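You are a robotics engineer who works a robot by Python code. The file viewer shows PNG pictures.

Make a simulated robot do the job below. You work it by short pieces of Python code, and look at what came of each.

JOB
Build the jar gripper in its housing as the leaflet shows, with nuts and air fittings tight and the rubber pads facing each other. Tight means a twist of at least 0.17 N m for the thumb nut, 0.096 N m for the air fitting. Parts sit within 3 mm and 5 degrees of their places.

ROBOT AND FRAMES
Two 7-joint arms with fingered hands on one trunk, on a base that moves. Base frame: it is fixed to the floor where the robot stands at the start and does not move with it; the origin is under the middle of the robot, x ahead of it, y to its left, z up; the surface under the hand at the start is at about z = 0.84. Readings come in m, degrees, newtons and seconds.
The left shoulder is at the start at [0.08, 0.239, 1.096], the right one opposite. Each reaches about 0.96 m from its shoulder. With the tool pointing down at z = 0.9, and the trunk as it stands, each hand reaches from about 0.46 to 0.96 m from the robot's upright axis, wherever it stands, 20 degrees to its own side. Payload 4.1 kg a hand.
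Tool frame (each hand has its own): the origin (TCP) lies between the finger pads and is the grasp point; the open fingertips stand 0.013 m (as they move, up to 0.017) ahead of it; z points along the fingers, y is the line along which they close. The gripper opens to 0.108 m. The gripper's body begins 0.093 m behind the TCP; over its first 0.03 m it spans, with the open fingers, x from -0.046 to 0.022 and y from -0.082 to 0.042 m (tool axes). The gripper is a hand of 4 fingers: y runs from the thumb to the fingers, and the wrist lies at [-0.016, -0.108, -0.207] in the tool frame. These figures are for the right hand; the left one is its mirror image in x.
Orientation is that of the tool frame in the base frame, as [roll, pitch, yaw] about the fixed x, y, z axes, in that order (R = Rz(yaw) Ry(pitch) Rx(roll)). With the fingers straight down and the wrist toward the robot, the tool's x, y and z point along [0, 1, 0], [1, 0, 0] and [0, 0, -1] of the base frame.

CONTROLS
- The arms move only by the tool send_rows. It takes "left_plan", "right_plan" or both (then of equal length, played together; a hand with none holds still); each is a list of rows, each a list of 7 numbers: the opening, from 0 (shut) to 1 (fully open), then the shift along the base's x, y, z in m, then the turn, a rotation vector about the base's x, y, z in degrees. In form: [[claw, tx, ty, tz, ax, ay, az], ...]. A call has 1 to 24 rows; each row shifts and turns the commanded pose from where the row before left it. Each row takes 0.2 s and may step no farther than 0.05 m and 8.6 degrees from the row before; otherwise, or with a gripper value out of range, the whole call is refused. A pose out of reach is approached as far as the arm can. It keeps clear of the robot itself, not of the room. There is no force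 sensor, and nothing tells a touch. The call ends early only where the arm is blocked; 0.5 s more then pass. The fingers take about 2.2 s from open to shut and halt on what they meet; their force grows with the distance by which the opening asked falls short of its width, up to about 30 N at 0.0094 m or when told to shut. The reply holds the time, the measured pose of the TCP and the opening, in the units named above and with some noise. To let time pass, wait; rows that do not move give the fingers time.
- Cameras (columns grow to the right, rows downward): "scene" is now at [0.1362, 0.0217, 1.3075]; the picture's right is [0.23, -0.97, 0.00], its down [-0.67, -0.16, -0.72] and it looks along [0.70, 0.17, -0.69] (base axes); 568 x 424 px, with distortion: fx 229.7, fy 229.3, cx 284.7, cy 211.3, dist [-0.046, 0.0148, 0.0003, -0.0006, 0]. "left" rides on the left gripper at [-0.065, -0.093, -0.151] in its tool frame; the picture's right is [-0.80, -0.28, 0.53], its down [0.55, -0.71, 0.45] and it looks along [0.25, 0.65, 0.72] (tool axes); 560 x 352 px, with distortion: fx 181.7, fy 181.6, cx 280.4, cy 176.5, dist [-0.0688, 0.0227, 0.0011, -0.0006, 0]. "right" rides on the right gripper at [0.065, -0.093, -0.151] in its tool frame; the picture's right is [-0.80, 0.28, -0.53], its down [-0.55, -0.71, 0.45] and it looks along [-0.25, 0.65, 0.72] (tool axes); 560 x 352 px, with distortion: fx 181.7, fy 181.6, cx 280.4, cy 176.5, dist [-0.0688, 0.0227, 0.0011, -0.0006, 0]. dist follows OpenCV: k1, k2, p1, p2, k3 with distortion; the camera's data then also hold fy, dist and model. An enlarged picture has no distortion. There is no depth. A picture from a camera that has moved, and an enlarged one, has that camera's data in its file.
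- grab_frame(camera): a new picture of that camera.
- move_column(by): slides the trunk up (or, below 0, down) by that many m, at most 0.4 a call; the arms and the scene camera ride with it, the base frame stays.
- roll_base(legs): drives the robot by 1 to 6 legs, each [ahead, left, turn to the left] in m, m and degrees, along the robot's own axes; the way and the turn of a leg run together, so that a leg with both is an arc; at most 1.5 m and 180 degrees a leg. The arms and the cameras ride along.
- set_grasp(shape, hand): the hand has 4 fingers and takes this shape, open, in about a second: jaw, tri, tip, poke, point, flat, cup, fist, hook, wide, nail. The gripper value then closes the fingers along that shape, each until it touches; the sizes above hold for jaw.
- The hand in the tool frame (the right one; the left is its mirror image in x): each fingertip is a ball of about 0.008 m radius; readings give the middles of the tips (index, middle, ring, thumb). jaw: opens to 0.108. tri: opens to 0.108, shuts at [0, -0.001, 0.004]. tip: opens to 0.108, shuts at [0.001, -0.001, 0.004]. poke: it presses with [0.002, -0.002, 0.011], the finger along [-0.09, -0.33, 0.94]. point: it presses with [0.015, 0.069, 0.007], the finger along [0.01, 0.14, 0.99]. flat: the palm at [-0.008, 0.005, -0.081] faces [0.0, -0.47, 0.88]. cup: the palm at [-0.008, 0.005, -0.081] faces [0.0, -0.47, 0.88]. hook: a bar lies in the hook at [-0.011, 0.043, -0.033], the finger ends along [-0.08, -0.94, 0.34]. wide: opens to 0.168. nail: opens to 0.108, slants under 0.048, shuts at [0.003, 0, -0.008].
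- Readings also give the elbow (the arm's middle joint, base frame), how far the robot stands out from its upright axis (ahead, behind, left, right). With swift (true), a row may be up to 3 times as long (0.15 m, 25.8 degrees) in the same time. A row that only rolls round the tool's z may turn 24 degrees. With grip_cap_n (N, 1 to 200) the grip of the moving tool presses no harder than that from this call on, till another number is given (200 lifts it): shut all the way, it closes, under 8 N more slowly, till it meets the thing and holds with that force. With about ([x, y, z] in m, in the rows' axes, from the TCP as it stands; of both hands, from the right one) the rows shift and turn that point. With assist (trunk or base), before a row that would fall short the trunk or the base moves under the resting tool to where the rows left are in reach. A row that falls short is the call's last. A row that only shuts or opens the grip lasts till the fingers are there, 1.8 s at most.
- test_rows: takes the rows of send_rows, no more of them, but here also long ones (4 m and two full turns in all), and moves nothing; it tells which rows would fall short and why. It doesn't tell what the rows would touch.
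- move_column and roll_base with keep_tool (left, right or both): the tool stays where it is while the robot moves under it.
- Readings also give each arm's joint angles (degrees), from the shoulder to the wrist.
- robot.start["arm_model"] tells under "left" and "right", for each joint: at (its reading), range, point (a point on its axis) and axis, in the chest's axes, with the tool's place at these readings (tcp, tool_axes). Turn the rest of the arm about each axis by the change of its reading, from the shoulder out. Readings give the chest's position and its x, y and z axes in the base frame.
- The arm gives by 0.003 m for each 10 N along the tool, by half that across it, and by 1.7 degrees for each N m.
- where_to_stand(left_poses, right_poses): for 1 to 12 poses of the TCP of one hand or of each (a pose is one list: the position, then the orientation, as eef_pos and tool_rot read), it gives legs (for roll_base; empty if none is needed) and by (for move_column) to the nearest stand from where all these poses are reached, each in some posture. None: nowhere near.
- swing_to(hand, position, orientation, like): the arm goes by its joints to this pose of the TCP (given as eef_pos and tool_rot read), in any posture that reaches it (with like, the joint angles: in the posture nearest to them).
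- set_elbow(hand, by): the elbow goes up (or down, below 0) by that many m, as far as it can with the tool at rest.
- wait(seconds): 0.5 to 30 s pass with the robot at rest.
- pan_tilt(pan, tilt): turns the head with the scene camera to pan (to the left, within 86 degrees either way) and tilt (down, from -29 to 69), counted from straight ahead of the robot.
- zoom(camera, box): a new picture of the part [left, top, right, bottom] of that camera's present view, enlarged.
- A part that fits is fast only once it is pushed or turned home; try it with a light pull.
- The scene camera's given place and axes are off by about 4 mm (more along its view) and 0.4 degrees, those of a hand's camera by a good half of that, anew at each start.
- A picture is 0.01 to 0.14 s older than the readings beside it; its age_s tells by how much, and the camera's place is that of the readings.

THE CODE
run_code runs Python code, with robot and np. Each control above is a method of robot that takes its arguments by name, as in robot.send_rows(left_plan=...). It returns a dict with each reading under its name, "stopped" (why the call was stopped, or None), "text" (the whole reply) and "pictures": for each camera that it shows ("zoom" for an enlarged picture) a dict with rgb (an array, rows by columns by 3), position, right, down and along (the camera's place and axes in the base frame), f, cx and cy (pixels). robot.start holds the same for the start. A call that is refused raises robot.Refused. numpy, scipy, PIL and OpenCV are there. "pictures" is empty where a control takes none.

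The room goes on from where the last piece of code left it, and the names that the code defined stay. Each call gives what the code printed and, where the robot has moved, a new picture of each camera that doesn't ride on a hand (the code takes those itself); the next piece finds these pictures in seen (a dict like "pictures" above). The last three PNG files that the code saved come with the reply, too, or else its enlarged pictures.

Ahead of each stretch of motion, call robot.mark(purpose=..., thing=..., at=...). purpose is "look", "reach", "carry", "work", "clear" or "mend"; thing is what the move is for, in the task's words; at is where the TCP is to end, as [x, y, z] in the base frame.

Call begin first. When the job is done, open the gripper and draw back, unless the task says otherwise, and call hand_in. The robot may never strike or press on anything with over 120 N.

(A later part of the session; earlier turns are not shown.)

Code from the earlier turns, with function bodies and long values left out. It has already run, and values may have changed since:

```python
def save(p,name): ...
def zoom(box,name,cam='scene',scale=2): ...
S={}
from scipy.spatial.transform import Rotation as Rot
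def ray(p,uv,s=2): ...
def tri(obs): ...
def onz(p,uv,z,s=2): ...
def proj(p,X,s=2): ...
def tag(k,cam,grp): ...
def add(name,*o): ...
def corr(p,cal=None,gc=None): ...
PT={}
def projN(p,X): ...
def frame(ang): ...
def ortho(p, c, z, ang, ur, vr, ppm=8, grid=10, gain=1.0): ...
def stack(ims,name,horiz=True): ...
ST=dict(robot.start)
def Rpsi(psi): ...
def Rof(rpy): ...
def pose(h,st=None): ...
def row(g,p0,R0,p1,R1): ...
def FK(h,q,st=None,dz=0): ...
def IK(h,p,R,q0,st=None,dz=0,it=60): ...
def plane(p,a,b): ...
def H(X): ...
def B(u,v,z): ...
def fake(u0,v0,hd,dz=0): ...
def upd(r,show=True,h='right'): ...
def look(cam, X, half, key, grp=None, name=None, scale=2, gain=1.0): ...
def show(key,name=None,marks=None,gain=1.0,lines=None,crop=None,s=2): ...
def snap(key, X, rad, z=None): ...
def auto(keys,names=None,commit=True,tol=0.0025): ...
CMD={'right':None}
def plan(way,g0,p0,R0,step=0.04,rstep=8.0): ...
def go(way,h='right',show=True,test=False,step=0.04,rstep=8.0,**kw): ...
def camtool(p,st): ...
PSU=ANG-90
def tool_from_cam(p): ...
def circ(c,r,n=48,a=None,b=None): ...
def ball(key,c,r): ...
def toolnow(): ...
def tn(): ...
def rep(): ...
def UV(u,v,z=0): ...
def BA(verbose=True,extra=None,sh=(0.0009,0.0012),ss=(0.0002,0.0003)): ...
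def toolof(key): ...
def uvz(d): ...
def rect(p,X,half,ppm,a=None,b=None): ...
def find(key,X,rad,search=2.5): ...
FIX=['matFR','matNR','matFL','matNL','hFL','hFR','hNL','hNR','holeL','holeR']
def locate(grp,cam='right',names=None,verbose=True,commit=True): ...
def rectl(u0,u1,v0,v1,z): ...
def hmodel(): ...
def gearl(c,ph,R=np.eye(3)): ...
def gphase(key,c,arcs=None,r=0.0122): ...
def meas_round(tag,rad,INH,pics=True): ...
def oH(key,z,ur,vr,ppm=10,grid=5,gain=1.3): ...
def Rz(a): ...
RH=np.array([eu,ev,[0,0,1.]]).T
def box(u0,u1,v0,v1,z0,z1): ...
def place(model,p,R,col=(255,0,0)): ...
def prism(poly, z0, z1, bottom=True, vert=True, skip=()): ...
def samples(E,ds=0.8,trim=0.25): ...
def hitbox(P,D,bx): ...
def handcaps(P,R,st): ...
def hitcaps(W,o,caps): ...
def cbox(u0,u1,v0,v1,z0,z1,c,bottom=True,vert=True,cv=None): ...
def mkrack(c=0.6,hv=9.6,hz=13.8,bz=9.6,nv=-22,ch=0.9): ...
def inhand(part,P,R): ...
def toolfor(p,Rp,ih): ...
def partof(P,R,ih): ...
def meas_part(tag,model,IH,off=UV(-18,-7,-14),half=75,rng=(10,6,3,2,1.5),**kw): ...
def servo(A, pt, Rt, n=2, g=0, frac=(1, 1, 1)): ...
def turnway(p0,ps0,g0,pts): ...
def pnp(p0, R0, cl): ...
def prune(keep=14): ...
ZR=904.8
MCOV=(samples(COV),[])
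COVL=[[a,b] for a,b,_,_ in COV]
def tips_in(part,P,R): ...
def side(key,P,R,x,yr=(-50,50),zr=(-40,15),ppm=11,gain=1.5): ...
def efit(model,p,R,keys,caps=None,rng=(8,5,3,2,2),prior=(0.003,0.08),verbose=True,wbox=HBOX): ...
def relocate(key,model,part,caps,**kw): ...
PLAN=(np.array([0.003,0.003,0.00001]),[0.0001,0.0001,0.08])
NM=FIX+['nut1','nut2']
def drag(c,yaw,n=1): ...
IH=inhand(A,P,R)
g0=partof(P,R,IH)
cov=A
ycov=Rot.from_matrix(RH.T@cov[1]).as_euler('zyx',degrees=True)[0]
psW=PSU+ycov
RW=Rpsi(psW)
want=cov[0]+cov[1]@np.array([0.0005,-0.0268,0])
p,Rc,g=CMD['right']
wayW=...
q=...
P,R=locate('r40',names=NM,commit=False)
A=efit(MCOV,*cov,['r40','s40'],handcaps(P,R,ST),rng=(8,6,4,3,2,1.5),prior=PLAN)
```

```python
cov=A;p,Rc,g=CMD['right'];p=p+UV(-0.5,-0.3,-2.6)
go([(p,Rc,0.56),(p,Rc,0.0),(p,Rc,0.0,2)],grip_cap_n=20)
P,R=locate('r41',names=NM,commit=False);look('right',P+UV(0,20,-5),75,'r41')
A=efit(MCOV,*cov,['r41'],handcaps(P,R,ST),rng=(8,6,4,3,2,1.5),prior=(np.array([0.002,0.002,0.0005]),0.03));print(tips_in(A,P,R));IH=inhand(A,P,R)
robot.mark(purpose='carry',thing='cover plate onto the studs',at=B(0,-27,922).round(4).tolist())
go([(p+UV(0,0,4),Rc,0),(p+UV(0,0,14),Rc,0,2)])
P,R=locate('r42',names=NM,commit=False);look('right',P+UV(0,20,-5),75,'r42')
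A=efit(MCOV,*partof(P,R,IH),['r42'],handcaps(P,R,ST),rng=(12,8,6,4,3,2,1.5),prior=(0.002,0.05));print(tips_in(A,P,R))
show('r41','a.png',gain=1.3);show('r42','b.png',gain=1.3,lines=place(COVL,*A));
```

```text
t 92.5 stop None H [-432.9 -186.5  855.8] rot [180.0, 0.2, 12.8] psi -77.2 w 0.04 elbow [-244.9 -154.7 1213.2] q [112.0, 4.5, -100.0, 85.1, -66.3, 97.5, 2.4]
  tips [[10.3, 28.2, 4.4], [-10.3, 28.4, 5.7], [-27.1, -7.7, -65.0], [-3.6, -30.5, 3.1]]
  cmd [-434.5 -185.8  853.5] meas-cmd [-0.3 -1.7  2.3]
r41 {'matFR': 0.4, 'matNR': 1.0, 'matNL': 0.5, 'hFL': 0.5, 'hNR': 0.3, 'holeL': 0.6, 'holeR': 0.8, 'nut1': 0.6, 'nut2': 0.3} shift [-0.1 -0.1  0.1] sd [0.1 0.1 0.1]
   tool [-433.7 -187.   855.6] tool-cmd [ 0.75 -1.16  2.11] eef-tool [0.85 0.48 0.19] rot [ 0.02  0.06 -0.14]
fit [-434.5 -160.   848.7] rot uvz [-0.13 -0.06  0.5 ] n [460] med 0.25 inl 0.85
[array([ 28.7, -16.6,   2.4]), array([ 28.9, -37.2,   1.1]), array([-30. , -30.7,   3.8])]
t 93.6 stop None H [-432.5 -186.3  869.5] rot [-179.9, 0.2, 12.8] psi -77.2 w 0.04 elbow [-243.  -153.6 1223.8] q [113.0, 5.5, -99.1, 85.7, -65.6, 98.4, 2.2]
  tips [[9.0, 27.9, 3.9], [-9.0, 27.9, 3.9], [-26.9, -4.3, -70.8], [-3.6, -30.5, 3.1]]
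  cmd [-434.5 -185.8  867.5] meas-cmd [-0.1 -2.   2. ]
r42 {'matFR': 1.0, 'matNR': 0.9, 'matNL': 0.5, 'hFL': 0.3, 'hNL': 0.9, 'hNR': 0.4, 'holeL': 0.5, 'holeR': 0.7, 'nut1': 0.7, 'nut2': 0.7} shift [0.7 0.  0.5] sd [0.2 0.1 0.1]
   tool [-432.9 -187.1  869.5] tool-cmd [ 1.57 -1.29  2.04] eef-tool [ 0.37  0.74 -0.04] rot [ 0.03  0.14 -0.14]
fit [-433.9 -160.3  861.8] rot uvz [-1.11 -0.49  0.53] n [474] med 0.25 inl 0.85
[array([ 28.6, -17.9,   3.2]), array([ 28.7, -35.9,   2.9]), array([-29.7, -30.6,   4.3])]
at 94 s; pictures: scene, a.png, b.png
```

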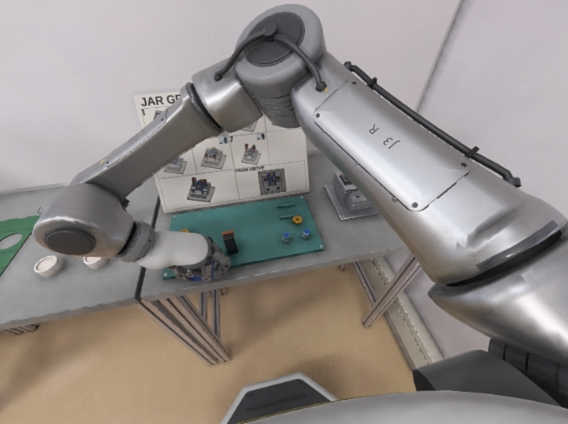

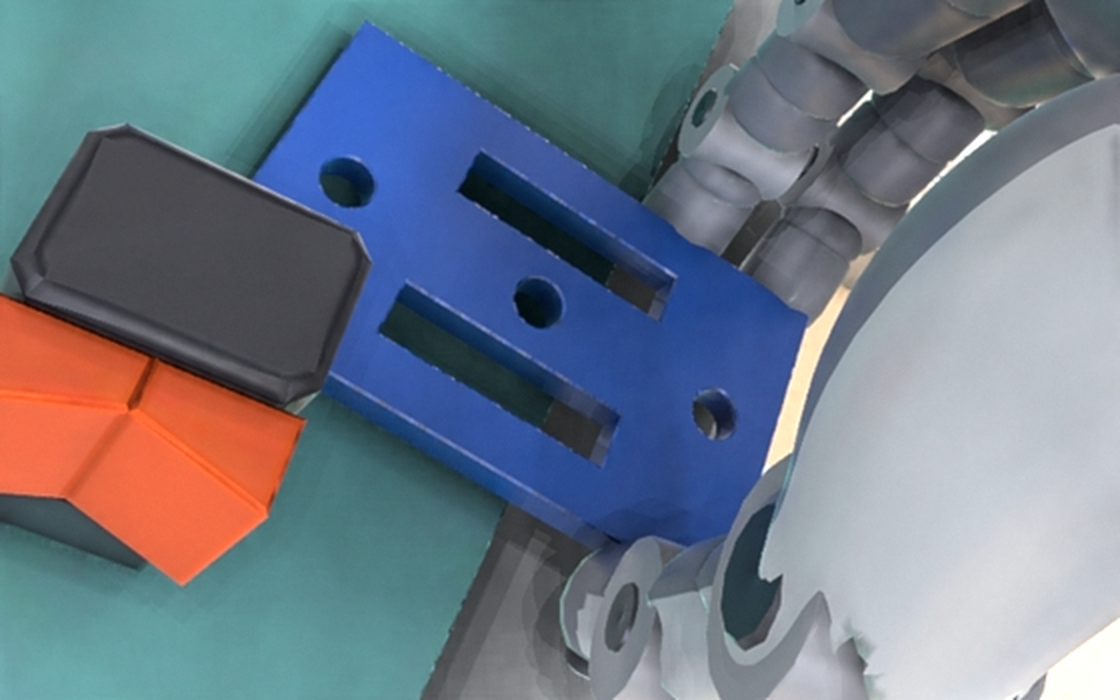

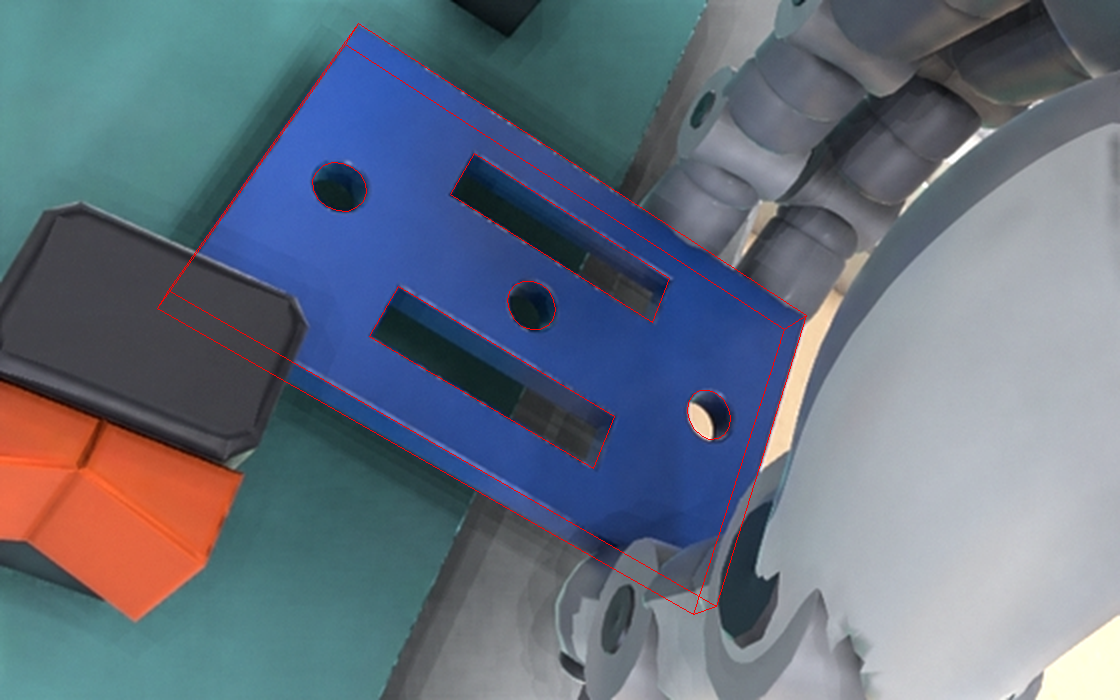

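```python
IH=inhand(A,P,R);p,Rc,_=CMD['right']
pt,Rt=toolfor(B(0,0,931.5),RH,IH);pt=pt-UV(0.3,-1.2,1.2);print(H(pt))
go([(p+UV(2,0,45),Rc,0),(p+UV(25,8,72),Rc,0),(B(-200,-110,955),Rt,0),(pt+UV(-30,-12,17),Rt,0),(pt+UV(-2,-1,11),Rt,0),(pt,Rt,0,2)])
OFFC=UV(0,25,-5)
P,R,A=meas_part('43',MCOV,IH,off=OFFC,half=72)
show('r43','a.png',gain=1.3,lines=place(COVL,*A));show('s43','b.png',gain=1.3,s=4,crop=(550,450,1750,1300),lines=place(COVL,*A));
```

```text
[  0.5 -25.8 937.5]
t 97.5 stop None H [  1.7 -27.5 939.1] rot [-179.5, -0.6, 12.5] psi -77.5 w 0.0398 elbow [ 130.1 -239.4 1289.7] q [112.6, 65.9, -114.8, 102.1, -90.3, 93.9, -40.5]
  tips [[9.0, 27.9, 3.9], [-9.6, 27.5, 4.4], [-26.9, -4.3, -70.8], [-3.6, -30.5, 3.1]]
  cmd [  0.5 -25.8 937.5] meas-cmd [-1.4 -1.6  1.6]
r43 {'hFL': 0.2, 'hFR': 0.7, 'hNL': 0.6, 'holeL': 0.5} shift [-0.8 -0.4 -0.4] sd [0.2 0.2 0.2]
   tool [  2.1 -28.4 938.9] tool-cmd [ 1.65 -2.59  1.36] eef-tool [-0.39  0.85  0.24] rot [0.05 0.3  0.21]
pred [  1.2  -1.4 931.5] [-0.28  0.11  0.21]
fit [  0.7  -1.2 931.5] rot uvz [-1.16  0.78  0.41] n [500, 228] med 0.21 inl 0.86
at 97 s; pictures: scene, a.png, b.png
```

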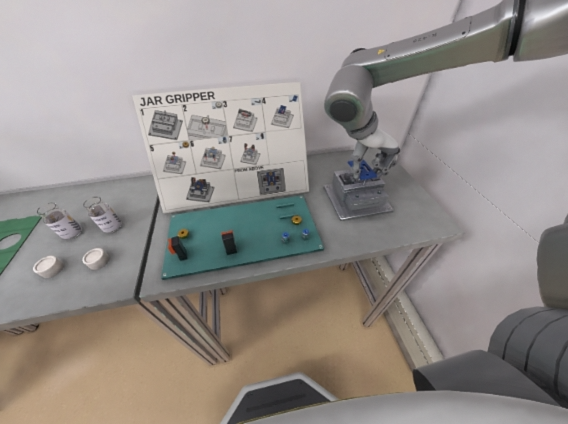

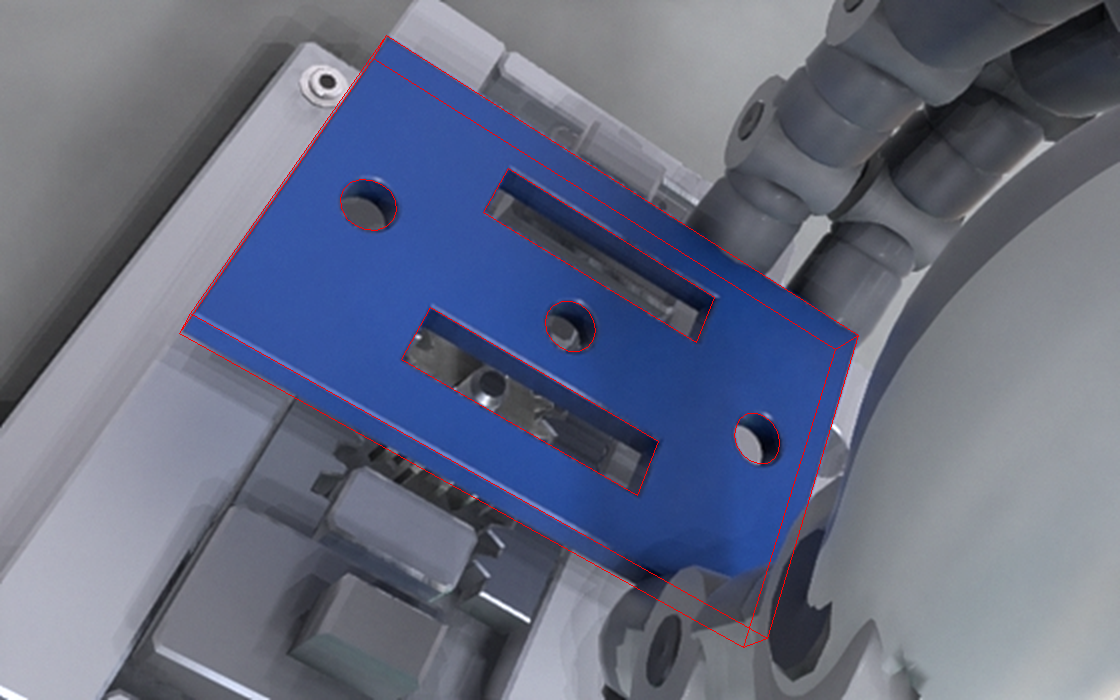

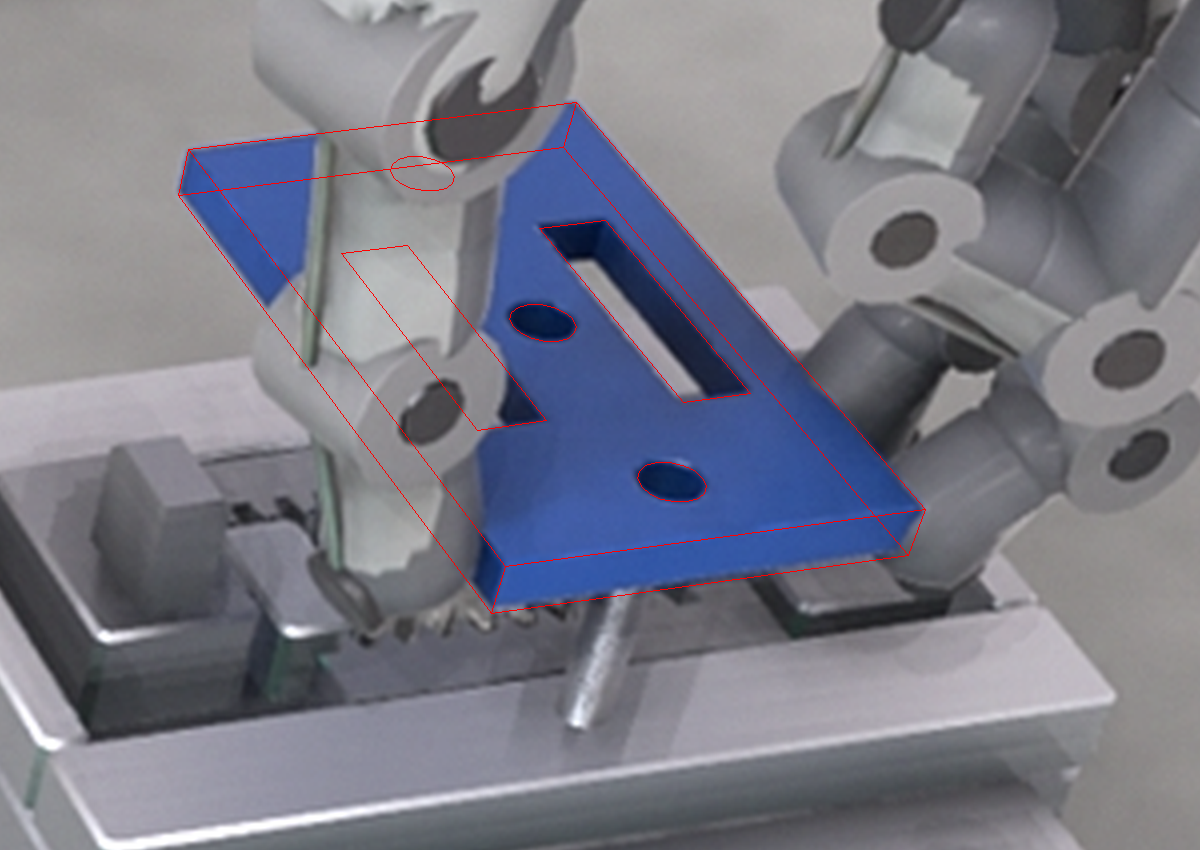

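```python
IH=inhand(A,P,R)
servo(A,B(-0.1,0,928.7),RH@Rz(0.15),frac=(0.9,0.5,1))
P,R,A=meas_part('44',MCOV,IH,off=OFFC,half=72,rng=(5,3,2,1.5))
show('r44','a.png',gain=1.3,lines=place(COVL,*A));
```

```text
t 98.4 stop None H [  1.2 -26.4 935.3] rot [-179.8, -1.8, 12.2] psi -77.8 w 0.0405 elbow [ 130.3 -239.5 1287.6] q [112.4, 65.6, -114.8, 102.7, -91.1, 93.4, -38.6]
  tips [[9.0, 27.9, 3.9], [-9.6, 27.5, 4.4], [-26.9, -4.3, -70.8], [-2.4, -30.4, 3.6]]
  cmd [ -0.4 -24.7 934.3] meas-cmd [-1.3 -1.9  1. ]
r44 {'hFL': 0.1, 'hFR': 0.4, 'hNL': 0.5, 'holeL': 0.6} shift [0.3 0.4 0. ] sd [0.2 0.2 0.2]
   tool [  0.7 -27.5 935.5] tool-cmd [ 1.11 -2.82  1.2 ] eef-tool [ 0.48  1.15 -0.16] rot [0.01 0.17 0.16]
pred [ -0.6  -0.2 928.6] [0.   0.33 0.1 ]
fit [  0.2  -0.5 928.7] rot uvz [-0.64  0.21 -0.56] n [506, 266] med 0.24 inl 0.8
at 98 s; pictures: scene, a.png
```

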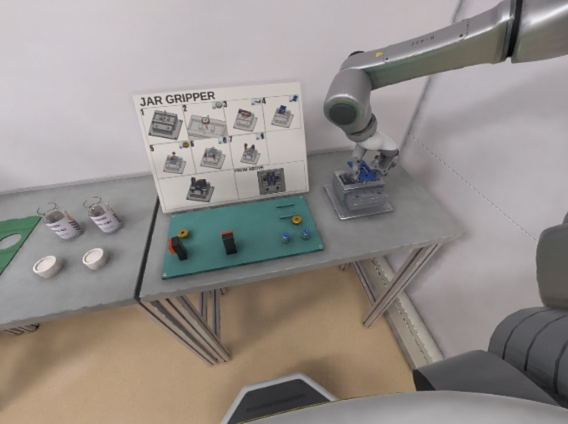

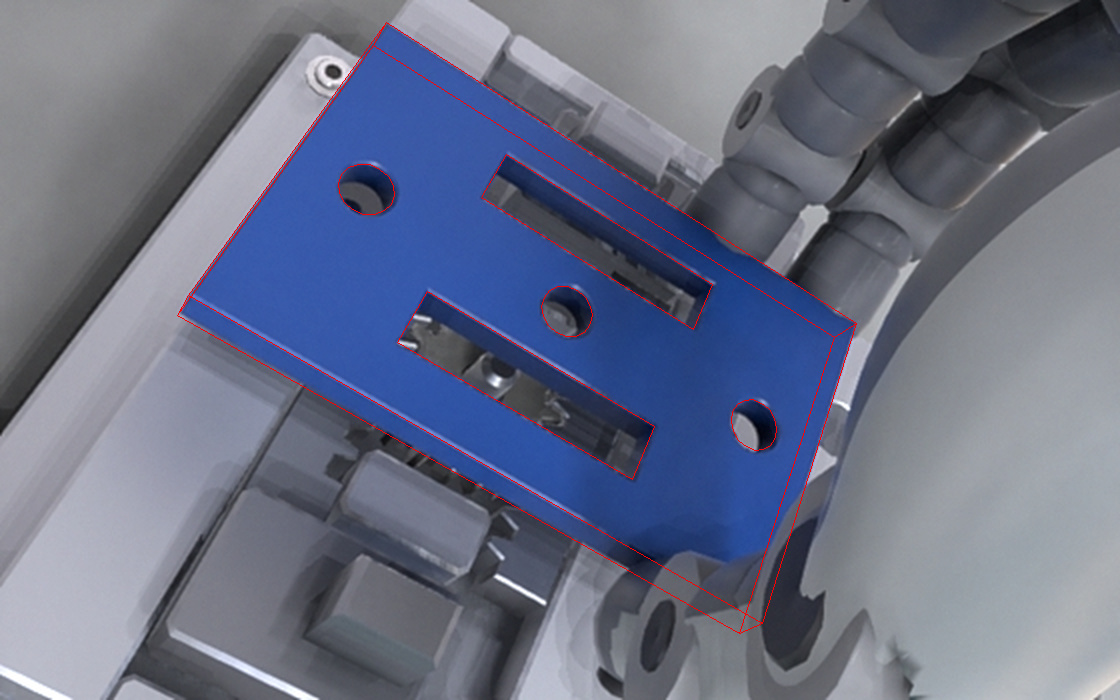

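```python
IH=inhand(A,P,R);p,Rc,_=CMD['right'];D=Rot.from_rotvec(RH@np.radians([0.5,0,0.6])).as_matrix()
p1=B(-0.1,-0.1,928.0)+D@(p-A[0])
go([(p1,D@Rc,0),(p1+UV(0,0,-7),D@Rc,0,3)])
P,R,A=meas_part('45',MCOV,IH,off=OFFC,half=72,rng=(5,3,2,1.5))
show('r45','a.png',gain=1.3,lines=place(COVL,*A));show('s45','b.png',gain=1.3,s=4,crop=(550,450,1750,1300));
```

```text
t 99.7 stop None H [  1.  -26.7 929.5] rot [179.9, -2.3, 12.6] psi -77.4 w 0.0402 elbow [ 127.  -236.  1286.7] q [111.7, 65.3, -114.9, 103.2, -92.0, 92.7, -37.9]
  tips [[9.0, 27.9, 3.9], [-9.6, 27.5, 4.4], [-26.9, -4.3, -70.8], [-2.4, -30.4, 3.6]]
  cmd [ -0.5 -24.4 926.4] meas-cmd [-1.9 -1.9  3.1]
r45 {'hFL': 0.6, 'hFR': 0.5, 'hNL': 0.5, 'holeL': 1.4} shift [-0.  -0.2  0.3] sd [0.3 0.2 0.2]
   tool [  0.3 -26.8 927.9] tool-cmd [ 0.75 -2.4   1.5 ] eef-tool [0.73 0.13 1.63] rot [-0.08  0.23  0.02]
pred [ -0.4   0.3 921.3] [-0.22  0.13 -0.09]
fit [ -0.2   0.5 921. ] rot uvz [ 0.05 -0.02  0.11] n [518, 266] med 0.26 inl 0.8
at 100 s; pictures: scene, a.png, b.png
```

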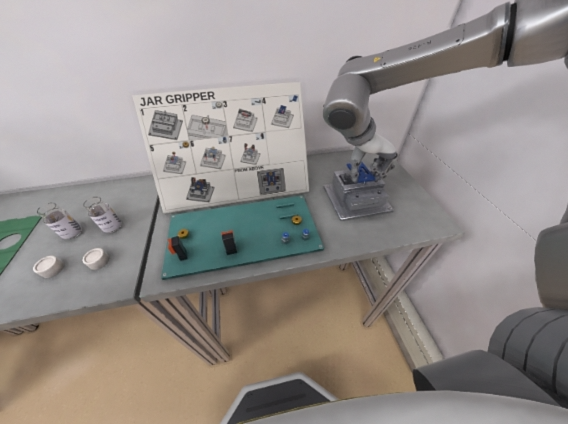

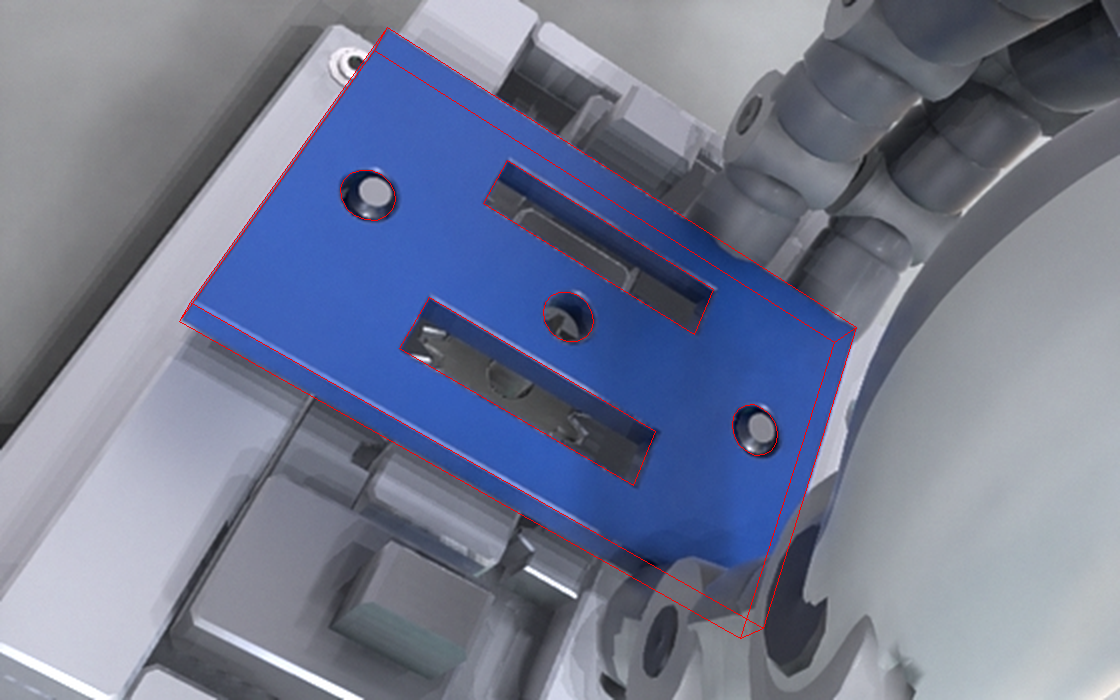

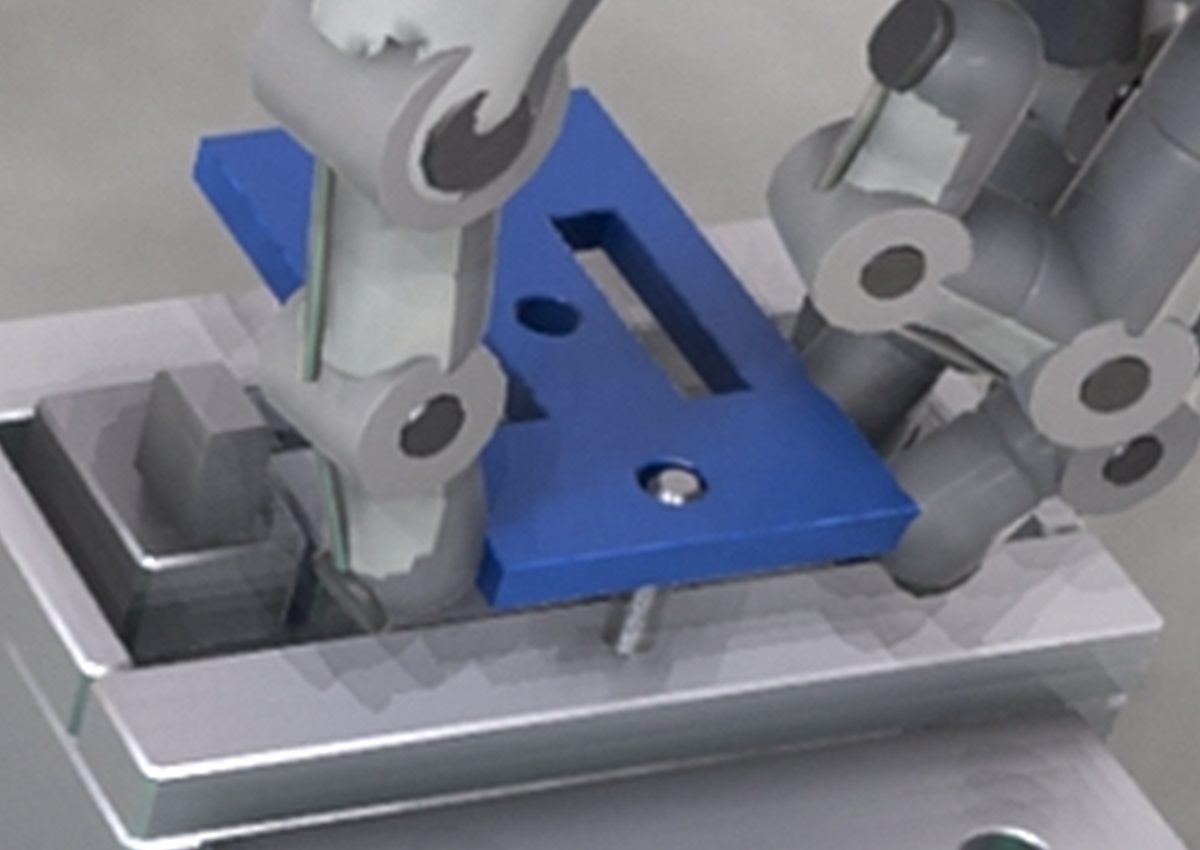

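```python
p,Rc,_=CMD['right'];p=p+UV(0.1,-0.4,-4.6)
go([(p,Rc,0,2)],show=False)
robot.mark(purpose='clear',thing='cover plate',at=B(-5,-30,955).round(4).tolist())
go([(p,Rc,0.53),(p+UV(0,-2,20),Rc,0.53),(B(-8,-30,957),Rpsi(PSU+4),0.5)])
P,R=locate('r46',names=NM,commit=False);look('right',B(0,0,911),62,'r46');look('scene',B(0,0,911),45,'s46');locate('s46','scene',names=FIX,commit=False,verbose=False)
A=efit(MCOV,B(0,0,ZR),RH,['r46','s46'],handcaps(P,R,ST),rng=(8,5,3,2,1.5))
show('r46','a.png',gain=1.3,lines=place(COVL,*A));show('s46','b.png',gain=1.3,s=4,crop=(550,450,1750,1300));
```

```text
t 102.7 stop None H [ -5.5 -31.3 959.3] rot [-179.9, -0.1, 16.3] psi -73.7 w 0.0538 elbow [ 130.5 -246.2 1300. ] q [114.5, 66.4, -113.4, 103.4, -90.4, 95.5, -43.6]
  tips [[9.0, 34.9, 3.9], [-9.1, 34.2, 5.3], [-27.3, -8.4, -60.1], [-2.9, -34.9, 3.0]]
  cmd [ -8. -30. 957.] meas-cmd [-0.7 -2.7  2.3]
r46 {'hFL': 0.3, 'hFR': 0.2, 'hNL': 0.2, 'holeR': 0.6} shift [ 1.1  0.4 -0.3] sd [0.3 0.2 0.2]
   tool [ -6.6 -32.2 959.1] tool-cmd [ 1.36 -2.22  2.1 ] eef-tool [1.12 0.94 0.2 ] rot [ 0.19 -0.14  0.06]
fit [  0.1  -0.6 905.2] rot uvz [ 0.09 -0.04  0.1 ] n [598, 529] med 0.25 inl 0.8
at 103 s; pictures: scene, a.png, b.png
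```

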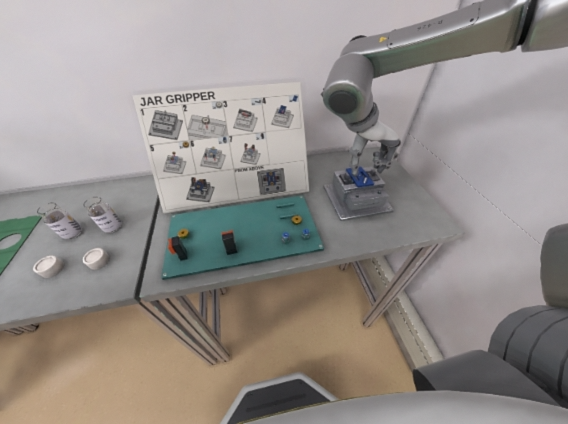

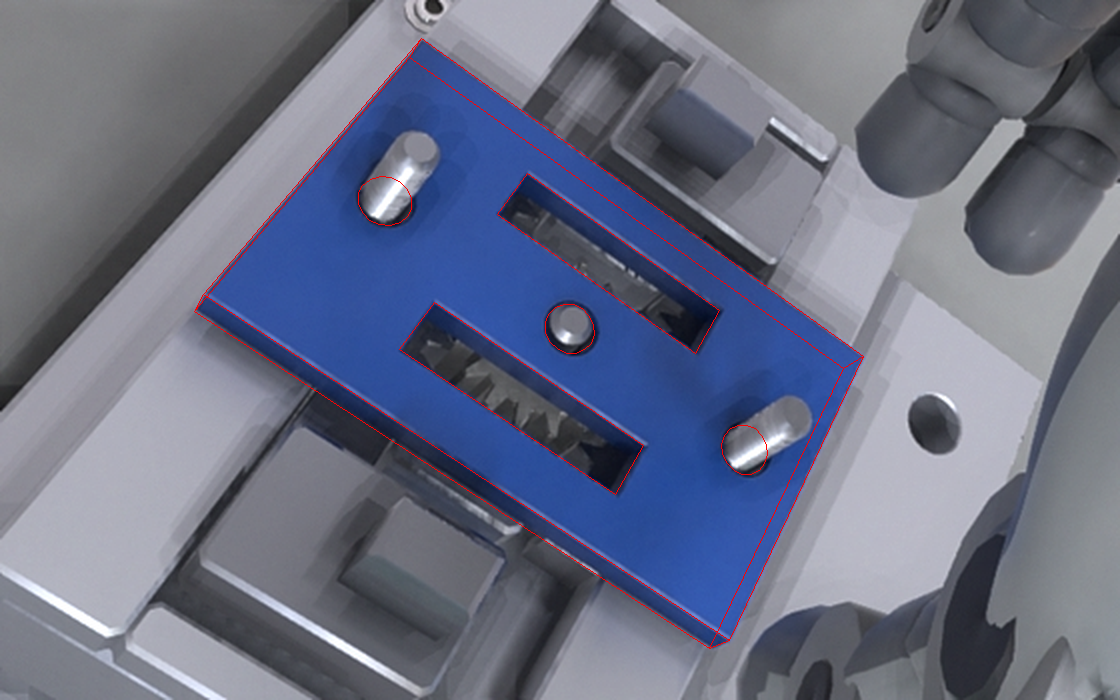

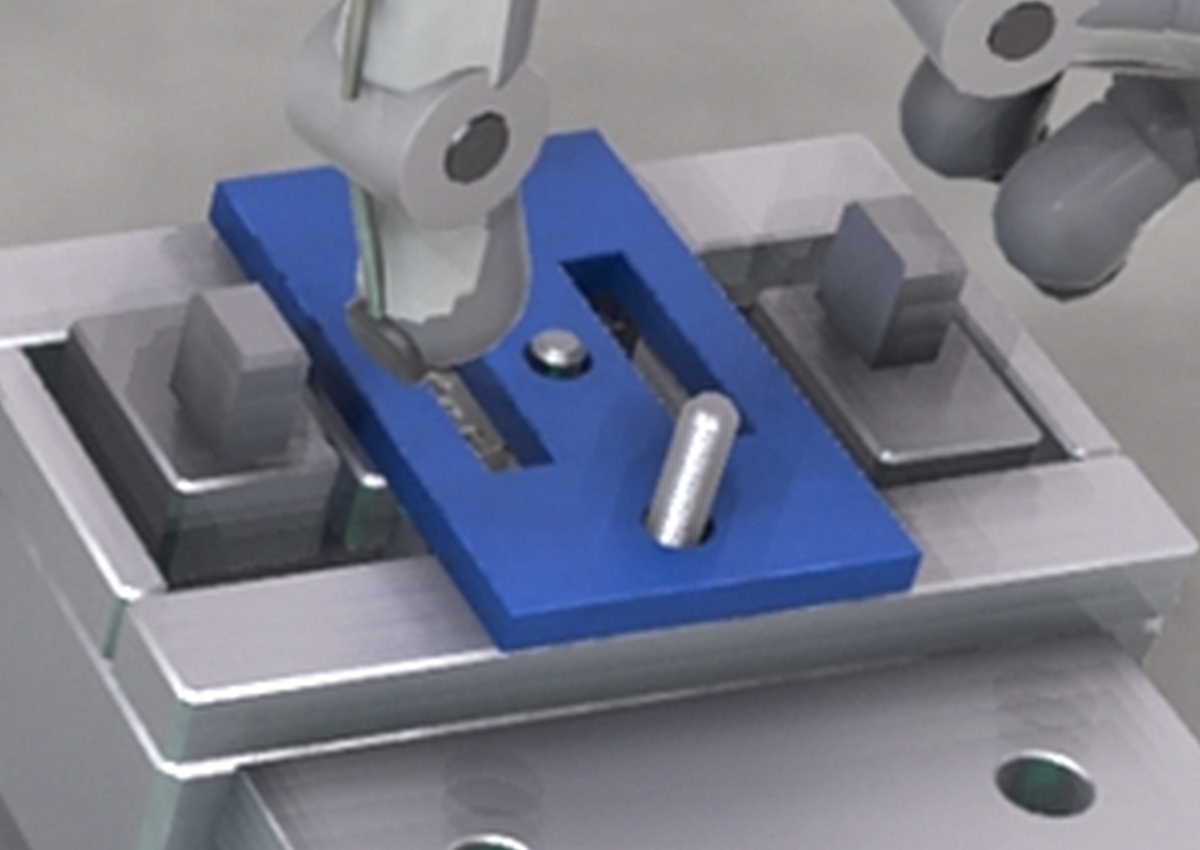

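```python
for v in (-30,30):
    p,Rc,_=CMD['right']
    rows=[row(0.3,p,Rc,B(0,v,935),Rpsi(PSU))]+[[0.3,0,0,0,0,0,15]]*8
    print(v,'up from -78:',robot.test_rows(right_plan=rows)['text'].split('\n')[0])
    rows=[row(0.3,p,Rc,B(0,v,935),Rpsi(PSU))]+[[0.3,0,0,0,0,0,-15]]*16
    print(v,'down from -78:',robot.test_rows(right_plan=rows)['text'].split('\n')[0])
    q=np.array(ST['right_joint angles'])
    for ps in list(range(-60,41,20))+list(range(20,-301,-20)):
        q,e,pts=IK('right',B(0,v,930),Rpsi(ps),q,it=200)
        if ps in(40,0,-100,-160,-200,-240,-280):print('  ',ps,q.round(0),round(e,4),H(pts[3]))
robot.mark(purpose='reach',thing='first thumb nut',at=(PT['nut1']+[0,0,0.0005]).round(4).tolist())
Rg=Rpsi(PSU);t=PT['nut1']+UV(-0.5+0.8,1.2,0.5-1.3)
go([(B(-90,-50,950),Rg,0.42),(B(-180,-76,910),Rg,0.35),(t+UV(2,0,20),Rg,0.33),(t,Rg,0.33,2)])
P,R=locate('r47',names=FIX+['nut2'],commit=False);look('right',P,47,'r47');look('scene',P,45,'s47')
print([uvz(P+R@np.array(ST['right_fingertips'][i])-PT['nut1']) for i in (0,1,3)])
show('r47','a.png',[PT['nut1']],gain=1.3);show('s47','b.png',gain=1.3,s=4,crop=(650,450,1600,1150));
```

```text
-30 up from -78: right hand would fall short: row 9 (row 9: joint 7 at its end (1 is at the shoulder); short by 0.0 m and 5.0 degrees; another posture of the arm reaches the last pose; with assist the robot looks for a place from which the rows are in reach)
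-30 down from -78: every row is in reach
   0 [ 112.   86. -114.  118. -110.   55. -106.] 0.0 [ 218.  -343.  1271.7]
   40 [  72.   93.  -74.  109.  -83.   44. -172.] 0.0189 [ 261.6 -380.5 1187.3]
   0 [  81.   88.  -75.  118. -112.   67. -112.] 0.0 [ 245.8 -345.8 1198.5]
   -100 [ 92.  64. -88.  92. -92. 115. -25.] 0.0002 [ 146.1 -210.7 1198. ]
   -160 [ 90.  62. -94.  74. -62. 113.  20.] 0.0001 [ 143.5 -204.5 1182.6]
   -200 [ 85.  68. -92.  73. -46. 101.  51.] 0.0001 [ 177.5 -233.4 1171.1]
   -240 [ 82.  79. -91.  83. -38.  78.  81.] 0.0001 [ 220.9 -289.7 1176. ]
   -280 [ 83.  89. -94.  98. -43.  50. 117.] 0.0 [ 249.  -351.7 1195.8]
30 up from -78: right hand would fall short: row 9 (row 9: joint 7 at its end (1 is at the shoulder); short by 0.0 m and 7.0 degrees; another posture of the arm reaches the last pose; with assist the robot looks for a place from which the rows are in reach)
30 down from -78: every row is in reach
   0 [ 109.   80. -112.  106. -106.   52. -112.] 0.0 [ 199.  -304.8 1267. ]
   40 [  56.   81.  -48.   97.  -88.   57. -172.] 0.0382 [ 251.3 -331.4 1114.7]
   0 [  65.   79.  -53.  107. -115.   75. -122.] 0.0 [ 236.5 -305.5 1134.3]
   -100 [ 91.  58. -87.  78. -96. 115. -34.] 0.0002 [ 115.8 -185.1 1189.3]
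   -160 [  93.   54. -101.   56.  -61.  115.    9.] 0.0002 [  93.4 -169.8 1184.8]
   -200 [ 88.  59. -98.  55. -44. 106.  43.] 0.0002 [ 130.2 -190.7 1167. ]
   -240 [ 85.  70. -95.  68. -35.  82.  76.] 0.0002 [ 185.8 -242.3 1170.5]
   -280 [ 86.  81. -98.  86. -39.  53. 112.] 0.0 [ 225.5 -303.  1192.1]
t 104.8 stop None H [-199.   -79.7  865.5] rot [-179.9, 0.1, 12.3] psi -77.7 w 0.0346 elbow [ -26.2 -142.  1251.6] q [108.1, 37.7, -109.3, 101.8, -80.4, 93.6, -13.4]
  tips [[9.0, 25.5, 4.3], [-9.0, 24.6, 3.6], [-27.7, -8.4, -59.2], [-1.6, -26.5, 2.9]]
  cmd [-199.8  -78.6  864.4] meas-cmd [-0.8 -1.   1.1]
r47 {'matFR': 0.1, 'hFL': 0.3, 'hNL': 0.2, 'holeL': 0.2, 'holeR': 0.5} shift [-0.6 -0.5  1. ] sd [0.3 0.2 0.2]
   tool [-199.5  -80.2  866.9] tool-cmd [ 0.34 -1.53  2.46] eef-tool [ 0.46  0.5  -1.38] rot [0.06 0.14 0.03]
[array([26.13,  8.67, -2.7 ]), array([25.24, -9.33, -1.95]), array([-25.86,  -1.95,  -1.19])]
at 105 s; pictures: scene, a.png, b.png
```

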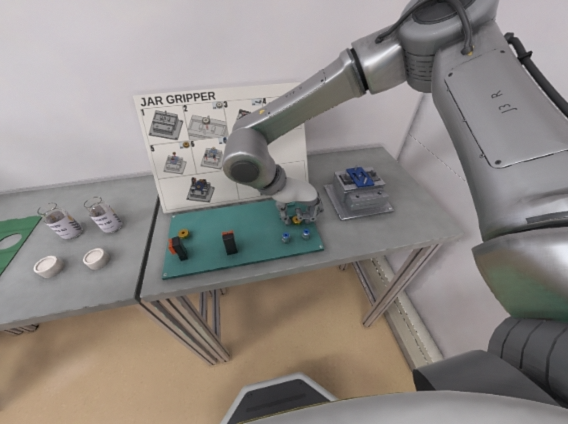

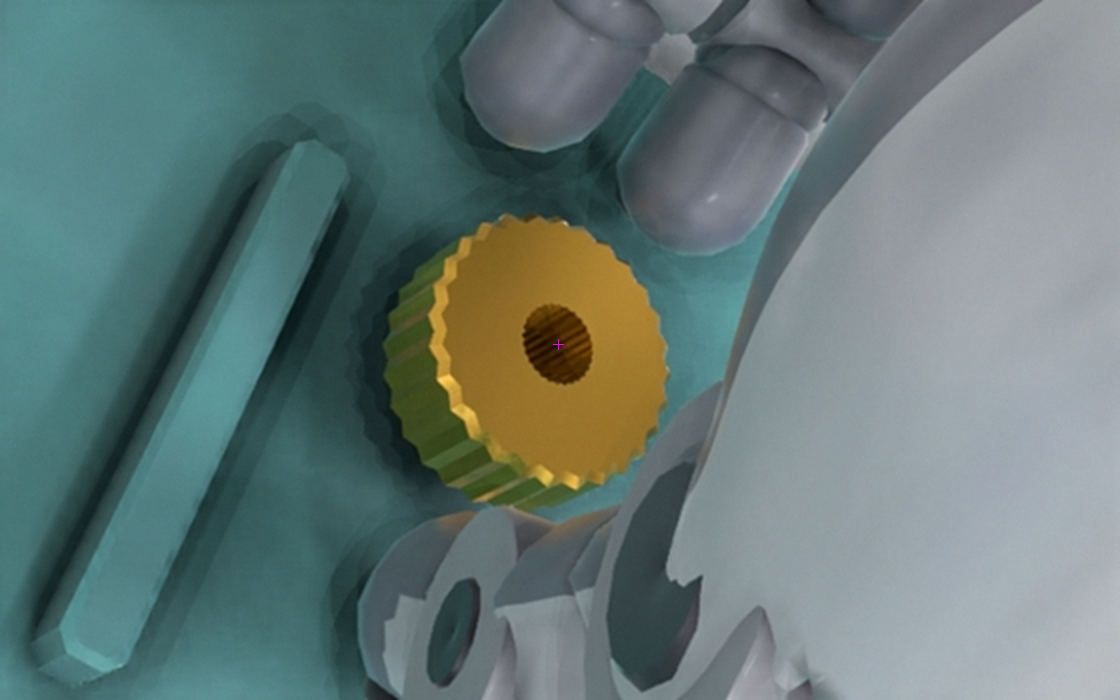

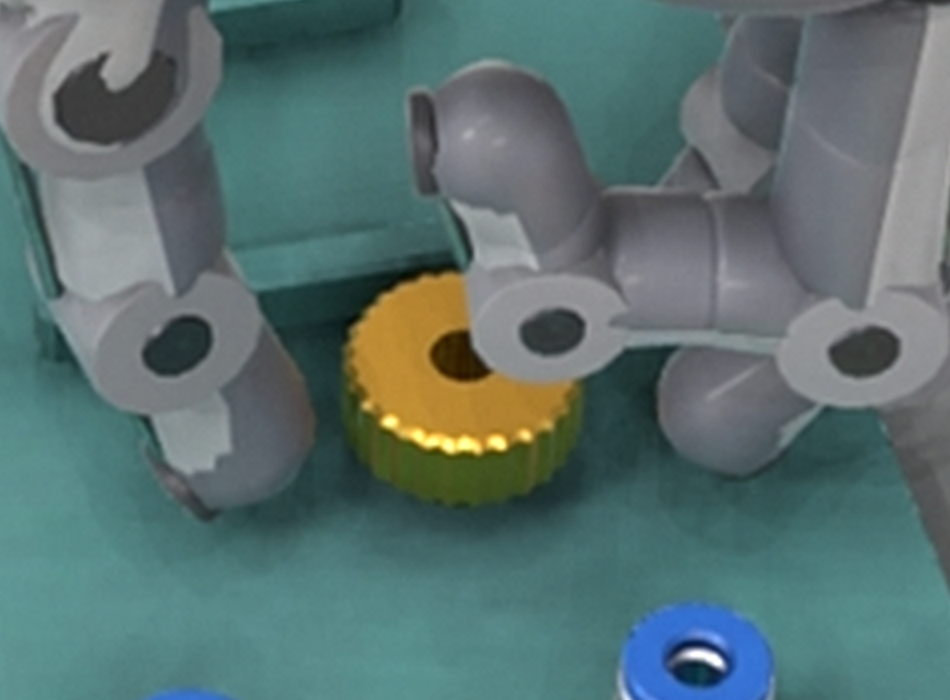

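```python
p,Rc,_=CMD['right'];p=p+UV(-0.3,0.3,-1.9)
go([(p,Rc,0.31),(p,Rc,0.0),(p,Rc,0.0)],grip_cap_n=15)
def cyl(r,z,n=36,nz=1,nr=1):
    E=[];t=np.linspace(0,2*np.pi,n+1)
    for a,b in zip(t[:-1],t[1:]):
        m=(a+b)/2;N=np.array([np.cos(m),np.sin(m),0])*nr
        E.append((np.array([r*np.cos(a),r*np.sin(a),z]),np.array([r*np.cos(b),r*np.sin(b),z]),np.array([0,0,1.])*nz if nz else N,N))
    return E
ENUT=cyl(3.45,0,24,1,0)+cyl(11.6,0,48)+cyl(11.8,-9.3,48,0)
MNUT=(samples(ENUT),[]);NUTL=[[a,b] for a,b,_,_ in ENUT]
NOY=(0.003,[0.06,0.06,0.0001])
a=efit(MNUT,PT['nut1'],RH,['r47','s47'],handcaps(P,R,S['r47']['st']),rng=(3,2,1.5),prior=NOY)
P,R=locate('r48',names=FIX+['nut2'],commit=False);look('right',P,47,'r48');look('scene',P,45,'s48');locate('s48','scene',names=FIX,commit=False,verbose=False)
A=efit(MNUT,PT['nut1'],RH,['r48','s48'],handcaps(P,R,ST),rng=(8,5,3,2,1.5),prior=NOY);IH=inhand(A,P,R);print(IH[0],tips_in(A,P,R))
show('r48','a.png',gain=1.3,lines=place(NUTL,*A));show('s48','b.png',gain=1.3,s=4,crop=(650,450,1600,1150),lines=place(NUTL,*A));
```

```text
t 106.7 stop None H [-199.3  -79.2  864.5] rot [-179.8, 0.1, 12.3] psi -77.7 w 0.0169 elbow [ -28.  -143.4 1251.8] q [107.9, 37.6, -109.3, 101.7, -80.5, 93.5, -13.4]
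  tips [[9.0, 16.4, 3.7], [-9.9, 16.5, 4.0], [-26.4, -6.6, -65.9], [-0.2, -15.5, 2.6]]
  cmd [-200.1  -78.3  862.5] meas-cmd [-0.7 -1.   2. ]
fit [-200.2  -79.7  865.3] rot uvz [-0.16  0.12  0.  ] n [61, 69] med 0.47 inl 0.72
r48 {'matFR': 0.7, 'hFL': 0.8, 'hNL': 0.4, 'holeL': 0.4, 'holeR': 0.2} shift [-0.3 -0.2 -0. ] sd [0.2 0.2 0.2]
   tool [-199.9  -79.8  865. ] tool-cmd [ 0.22 -1.41  2.5 ] eef-tool [ 0.57  0.55 -0.52] rot [0.17 0.1  0.1 ]
fit [-197.1  -79.7  865.4] rot uvz [ 0.83  0.75 -0.01] n [33, 42] med 0.38 inl 0.71
[ 0.0001  0.0028 -0.0003] [array([13.7,  8.9, -4. ]), array([ 13.8, -10. ,  -4.1]), array([-18.2,  -0.4,  -3.1])]
at 107 s; pictures: scene, a.png, b.png
```

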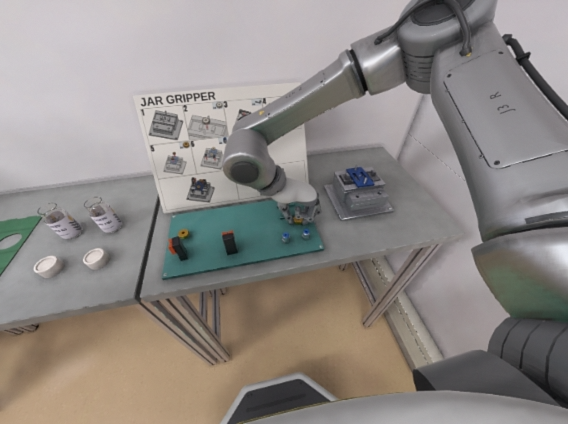

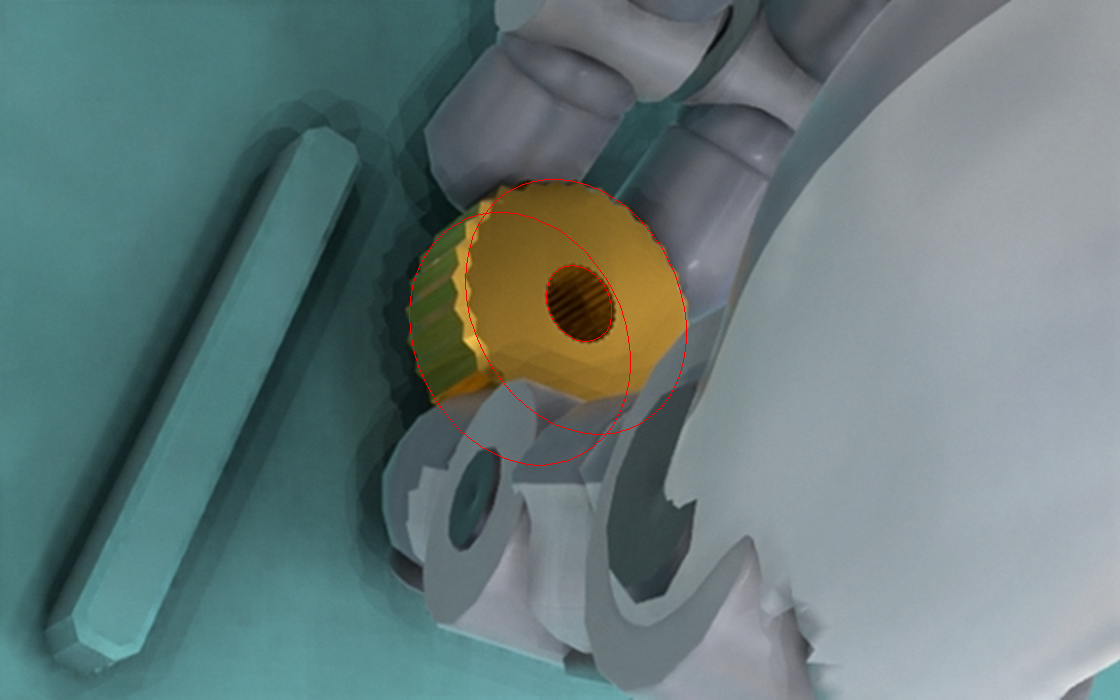

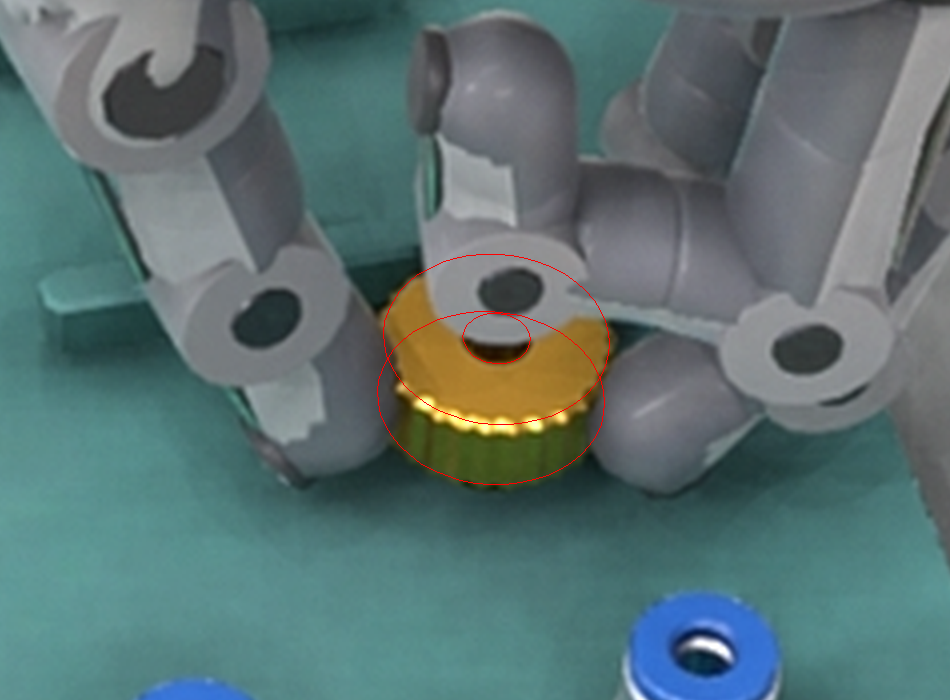

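```python
SF=(-0.2,29.8);SN=(0.0,-29.8)
robot.mark(purpose='carry',thing='first thumb nut onto the far stud',at=B(*SF,940).round(4).tolist())
PS0=5;R0=Rpsi(PS0);p=CMD['right'][0]
pt=B(*SF,946.5)-R0@IH[0]-UV(1,-1.5,1.5)
go([(p+UV(0,0,14),Rg,0),(p+UV(12,4,55),Rpsi(PSU+10),0),(B(-120,-40,955),Rpsi(-35),0),(pt+UV(-22,-12,14),Rpsi(-3),0),(pt+UV(-2,-1,8),R0,0),(pt,R0,0,1)])
def meas_nut(tag,IH,rng=(8,5,3,2,1.5),model=None,names=FIX,half=47):
    P,R=locate('r'+tag,names=names,commit=False);look('right',P,half,'r'+tag);look('scene',P+UV(0,0,-8),45,'s'+tag);locate('s'+tag,'scene',names=FIX,commit=False,verbose=False)
    g=partof(P,R,IH);print('pred',H(g[0]),'axis',(RH.T@g[1][:,2]*57.3).round(1)[:2])
    A=efit(model or MNUT,*g,['r'+tag,'s'+tag],handcaps(P,R,ST),rng=rng,prior=(0.002,[0.04,0.04,0.0001]),verbose=False)
    print('part',H(A[0]),'axis',(RH.T@A[1][:,2]*57.3).round(1)[:2],'in hand',(1000*R.T@(A[0]-P)).round(1));return P,R,A
P,R,A=meas_nut('49',IH)
show('r49','a.png',gain=1.3,lines=place(NUTL,*A)+[circ(B(*SF,926.9),.002)]);show('s49','b.png',gain=1.3,s=4,crop=(650,450,1600,1150),lines=place(NUTL,*A)+[circ(B(*SF,926.9),.002)]);
```

```text
t 110.0 stop None H [  0.3  26.2 949.7] rot [179.9, 0.0, 95.1] psi 5.1 w 0.0168 elbow [ 209.7 -322.6 1267.2] q [109.6, 83.2, -110.7, 107.0, -102.3, 50.5, -120.6]
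  tips [[10.0, 15.4, 3.9], [-9.9, 16.0, 3.5], [-26.6, -5.0, -70.9], [-0.2, -15.5, 2.6]]
  cmd [ -1.5  28.5 944.7] meas-cmd [-1.9 -2.2  5. ]
r49 {'matFR': 0.4, 'hFL': 0.8, 'hNL': 0.7, 'holeL': 0.3, 'holeR': 0.8} shift [-0.7 -0.5  0.7] sd [0.2 0.2 0.2]
   tool [  0.6  26.9 948.2] tool-cmd [ 2.02 -1.69  3.52] eef-tool [-0.31 -0.66  1.53] rot [-0.02 -0.03  0.09]
pred [  0.8  29.6 948.5] axis [0.9 0.4]
part [  0.3  28.9 948.8] axis [ 1.8 -0.3] in hand [ 0.5  2.  -0.6]
at 110 s; pictures: scene, a.png, b.png
```

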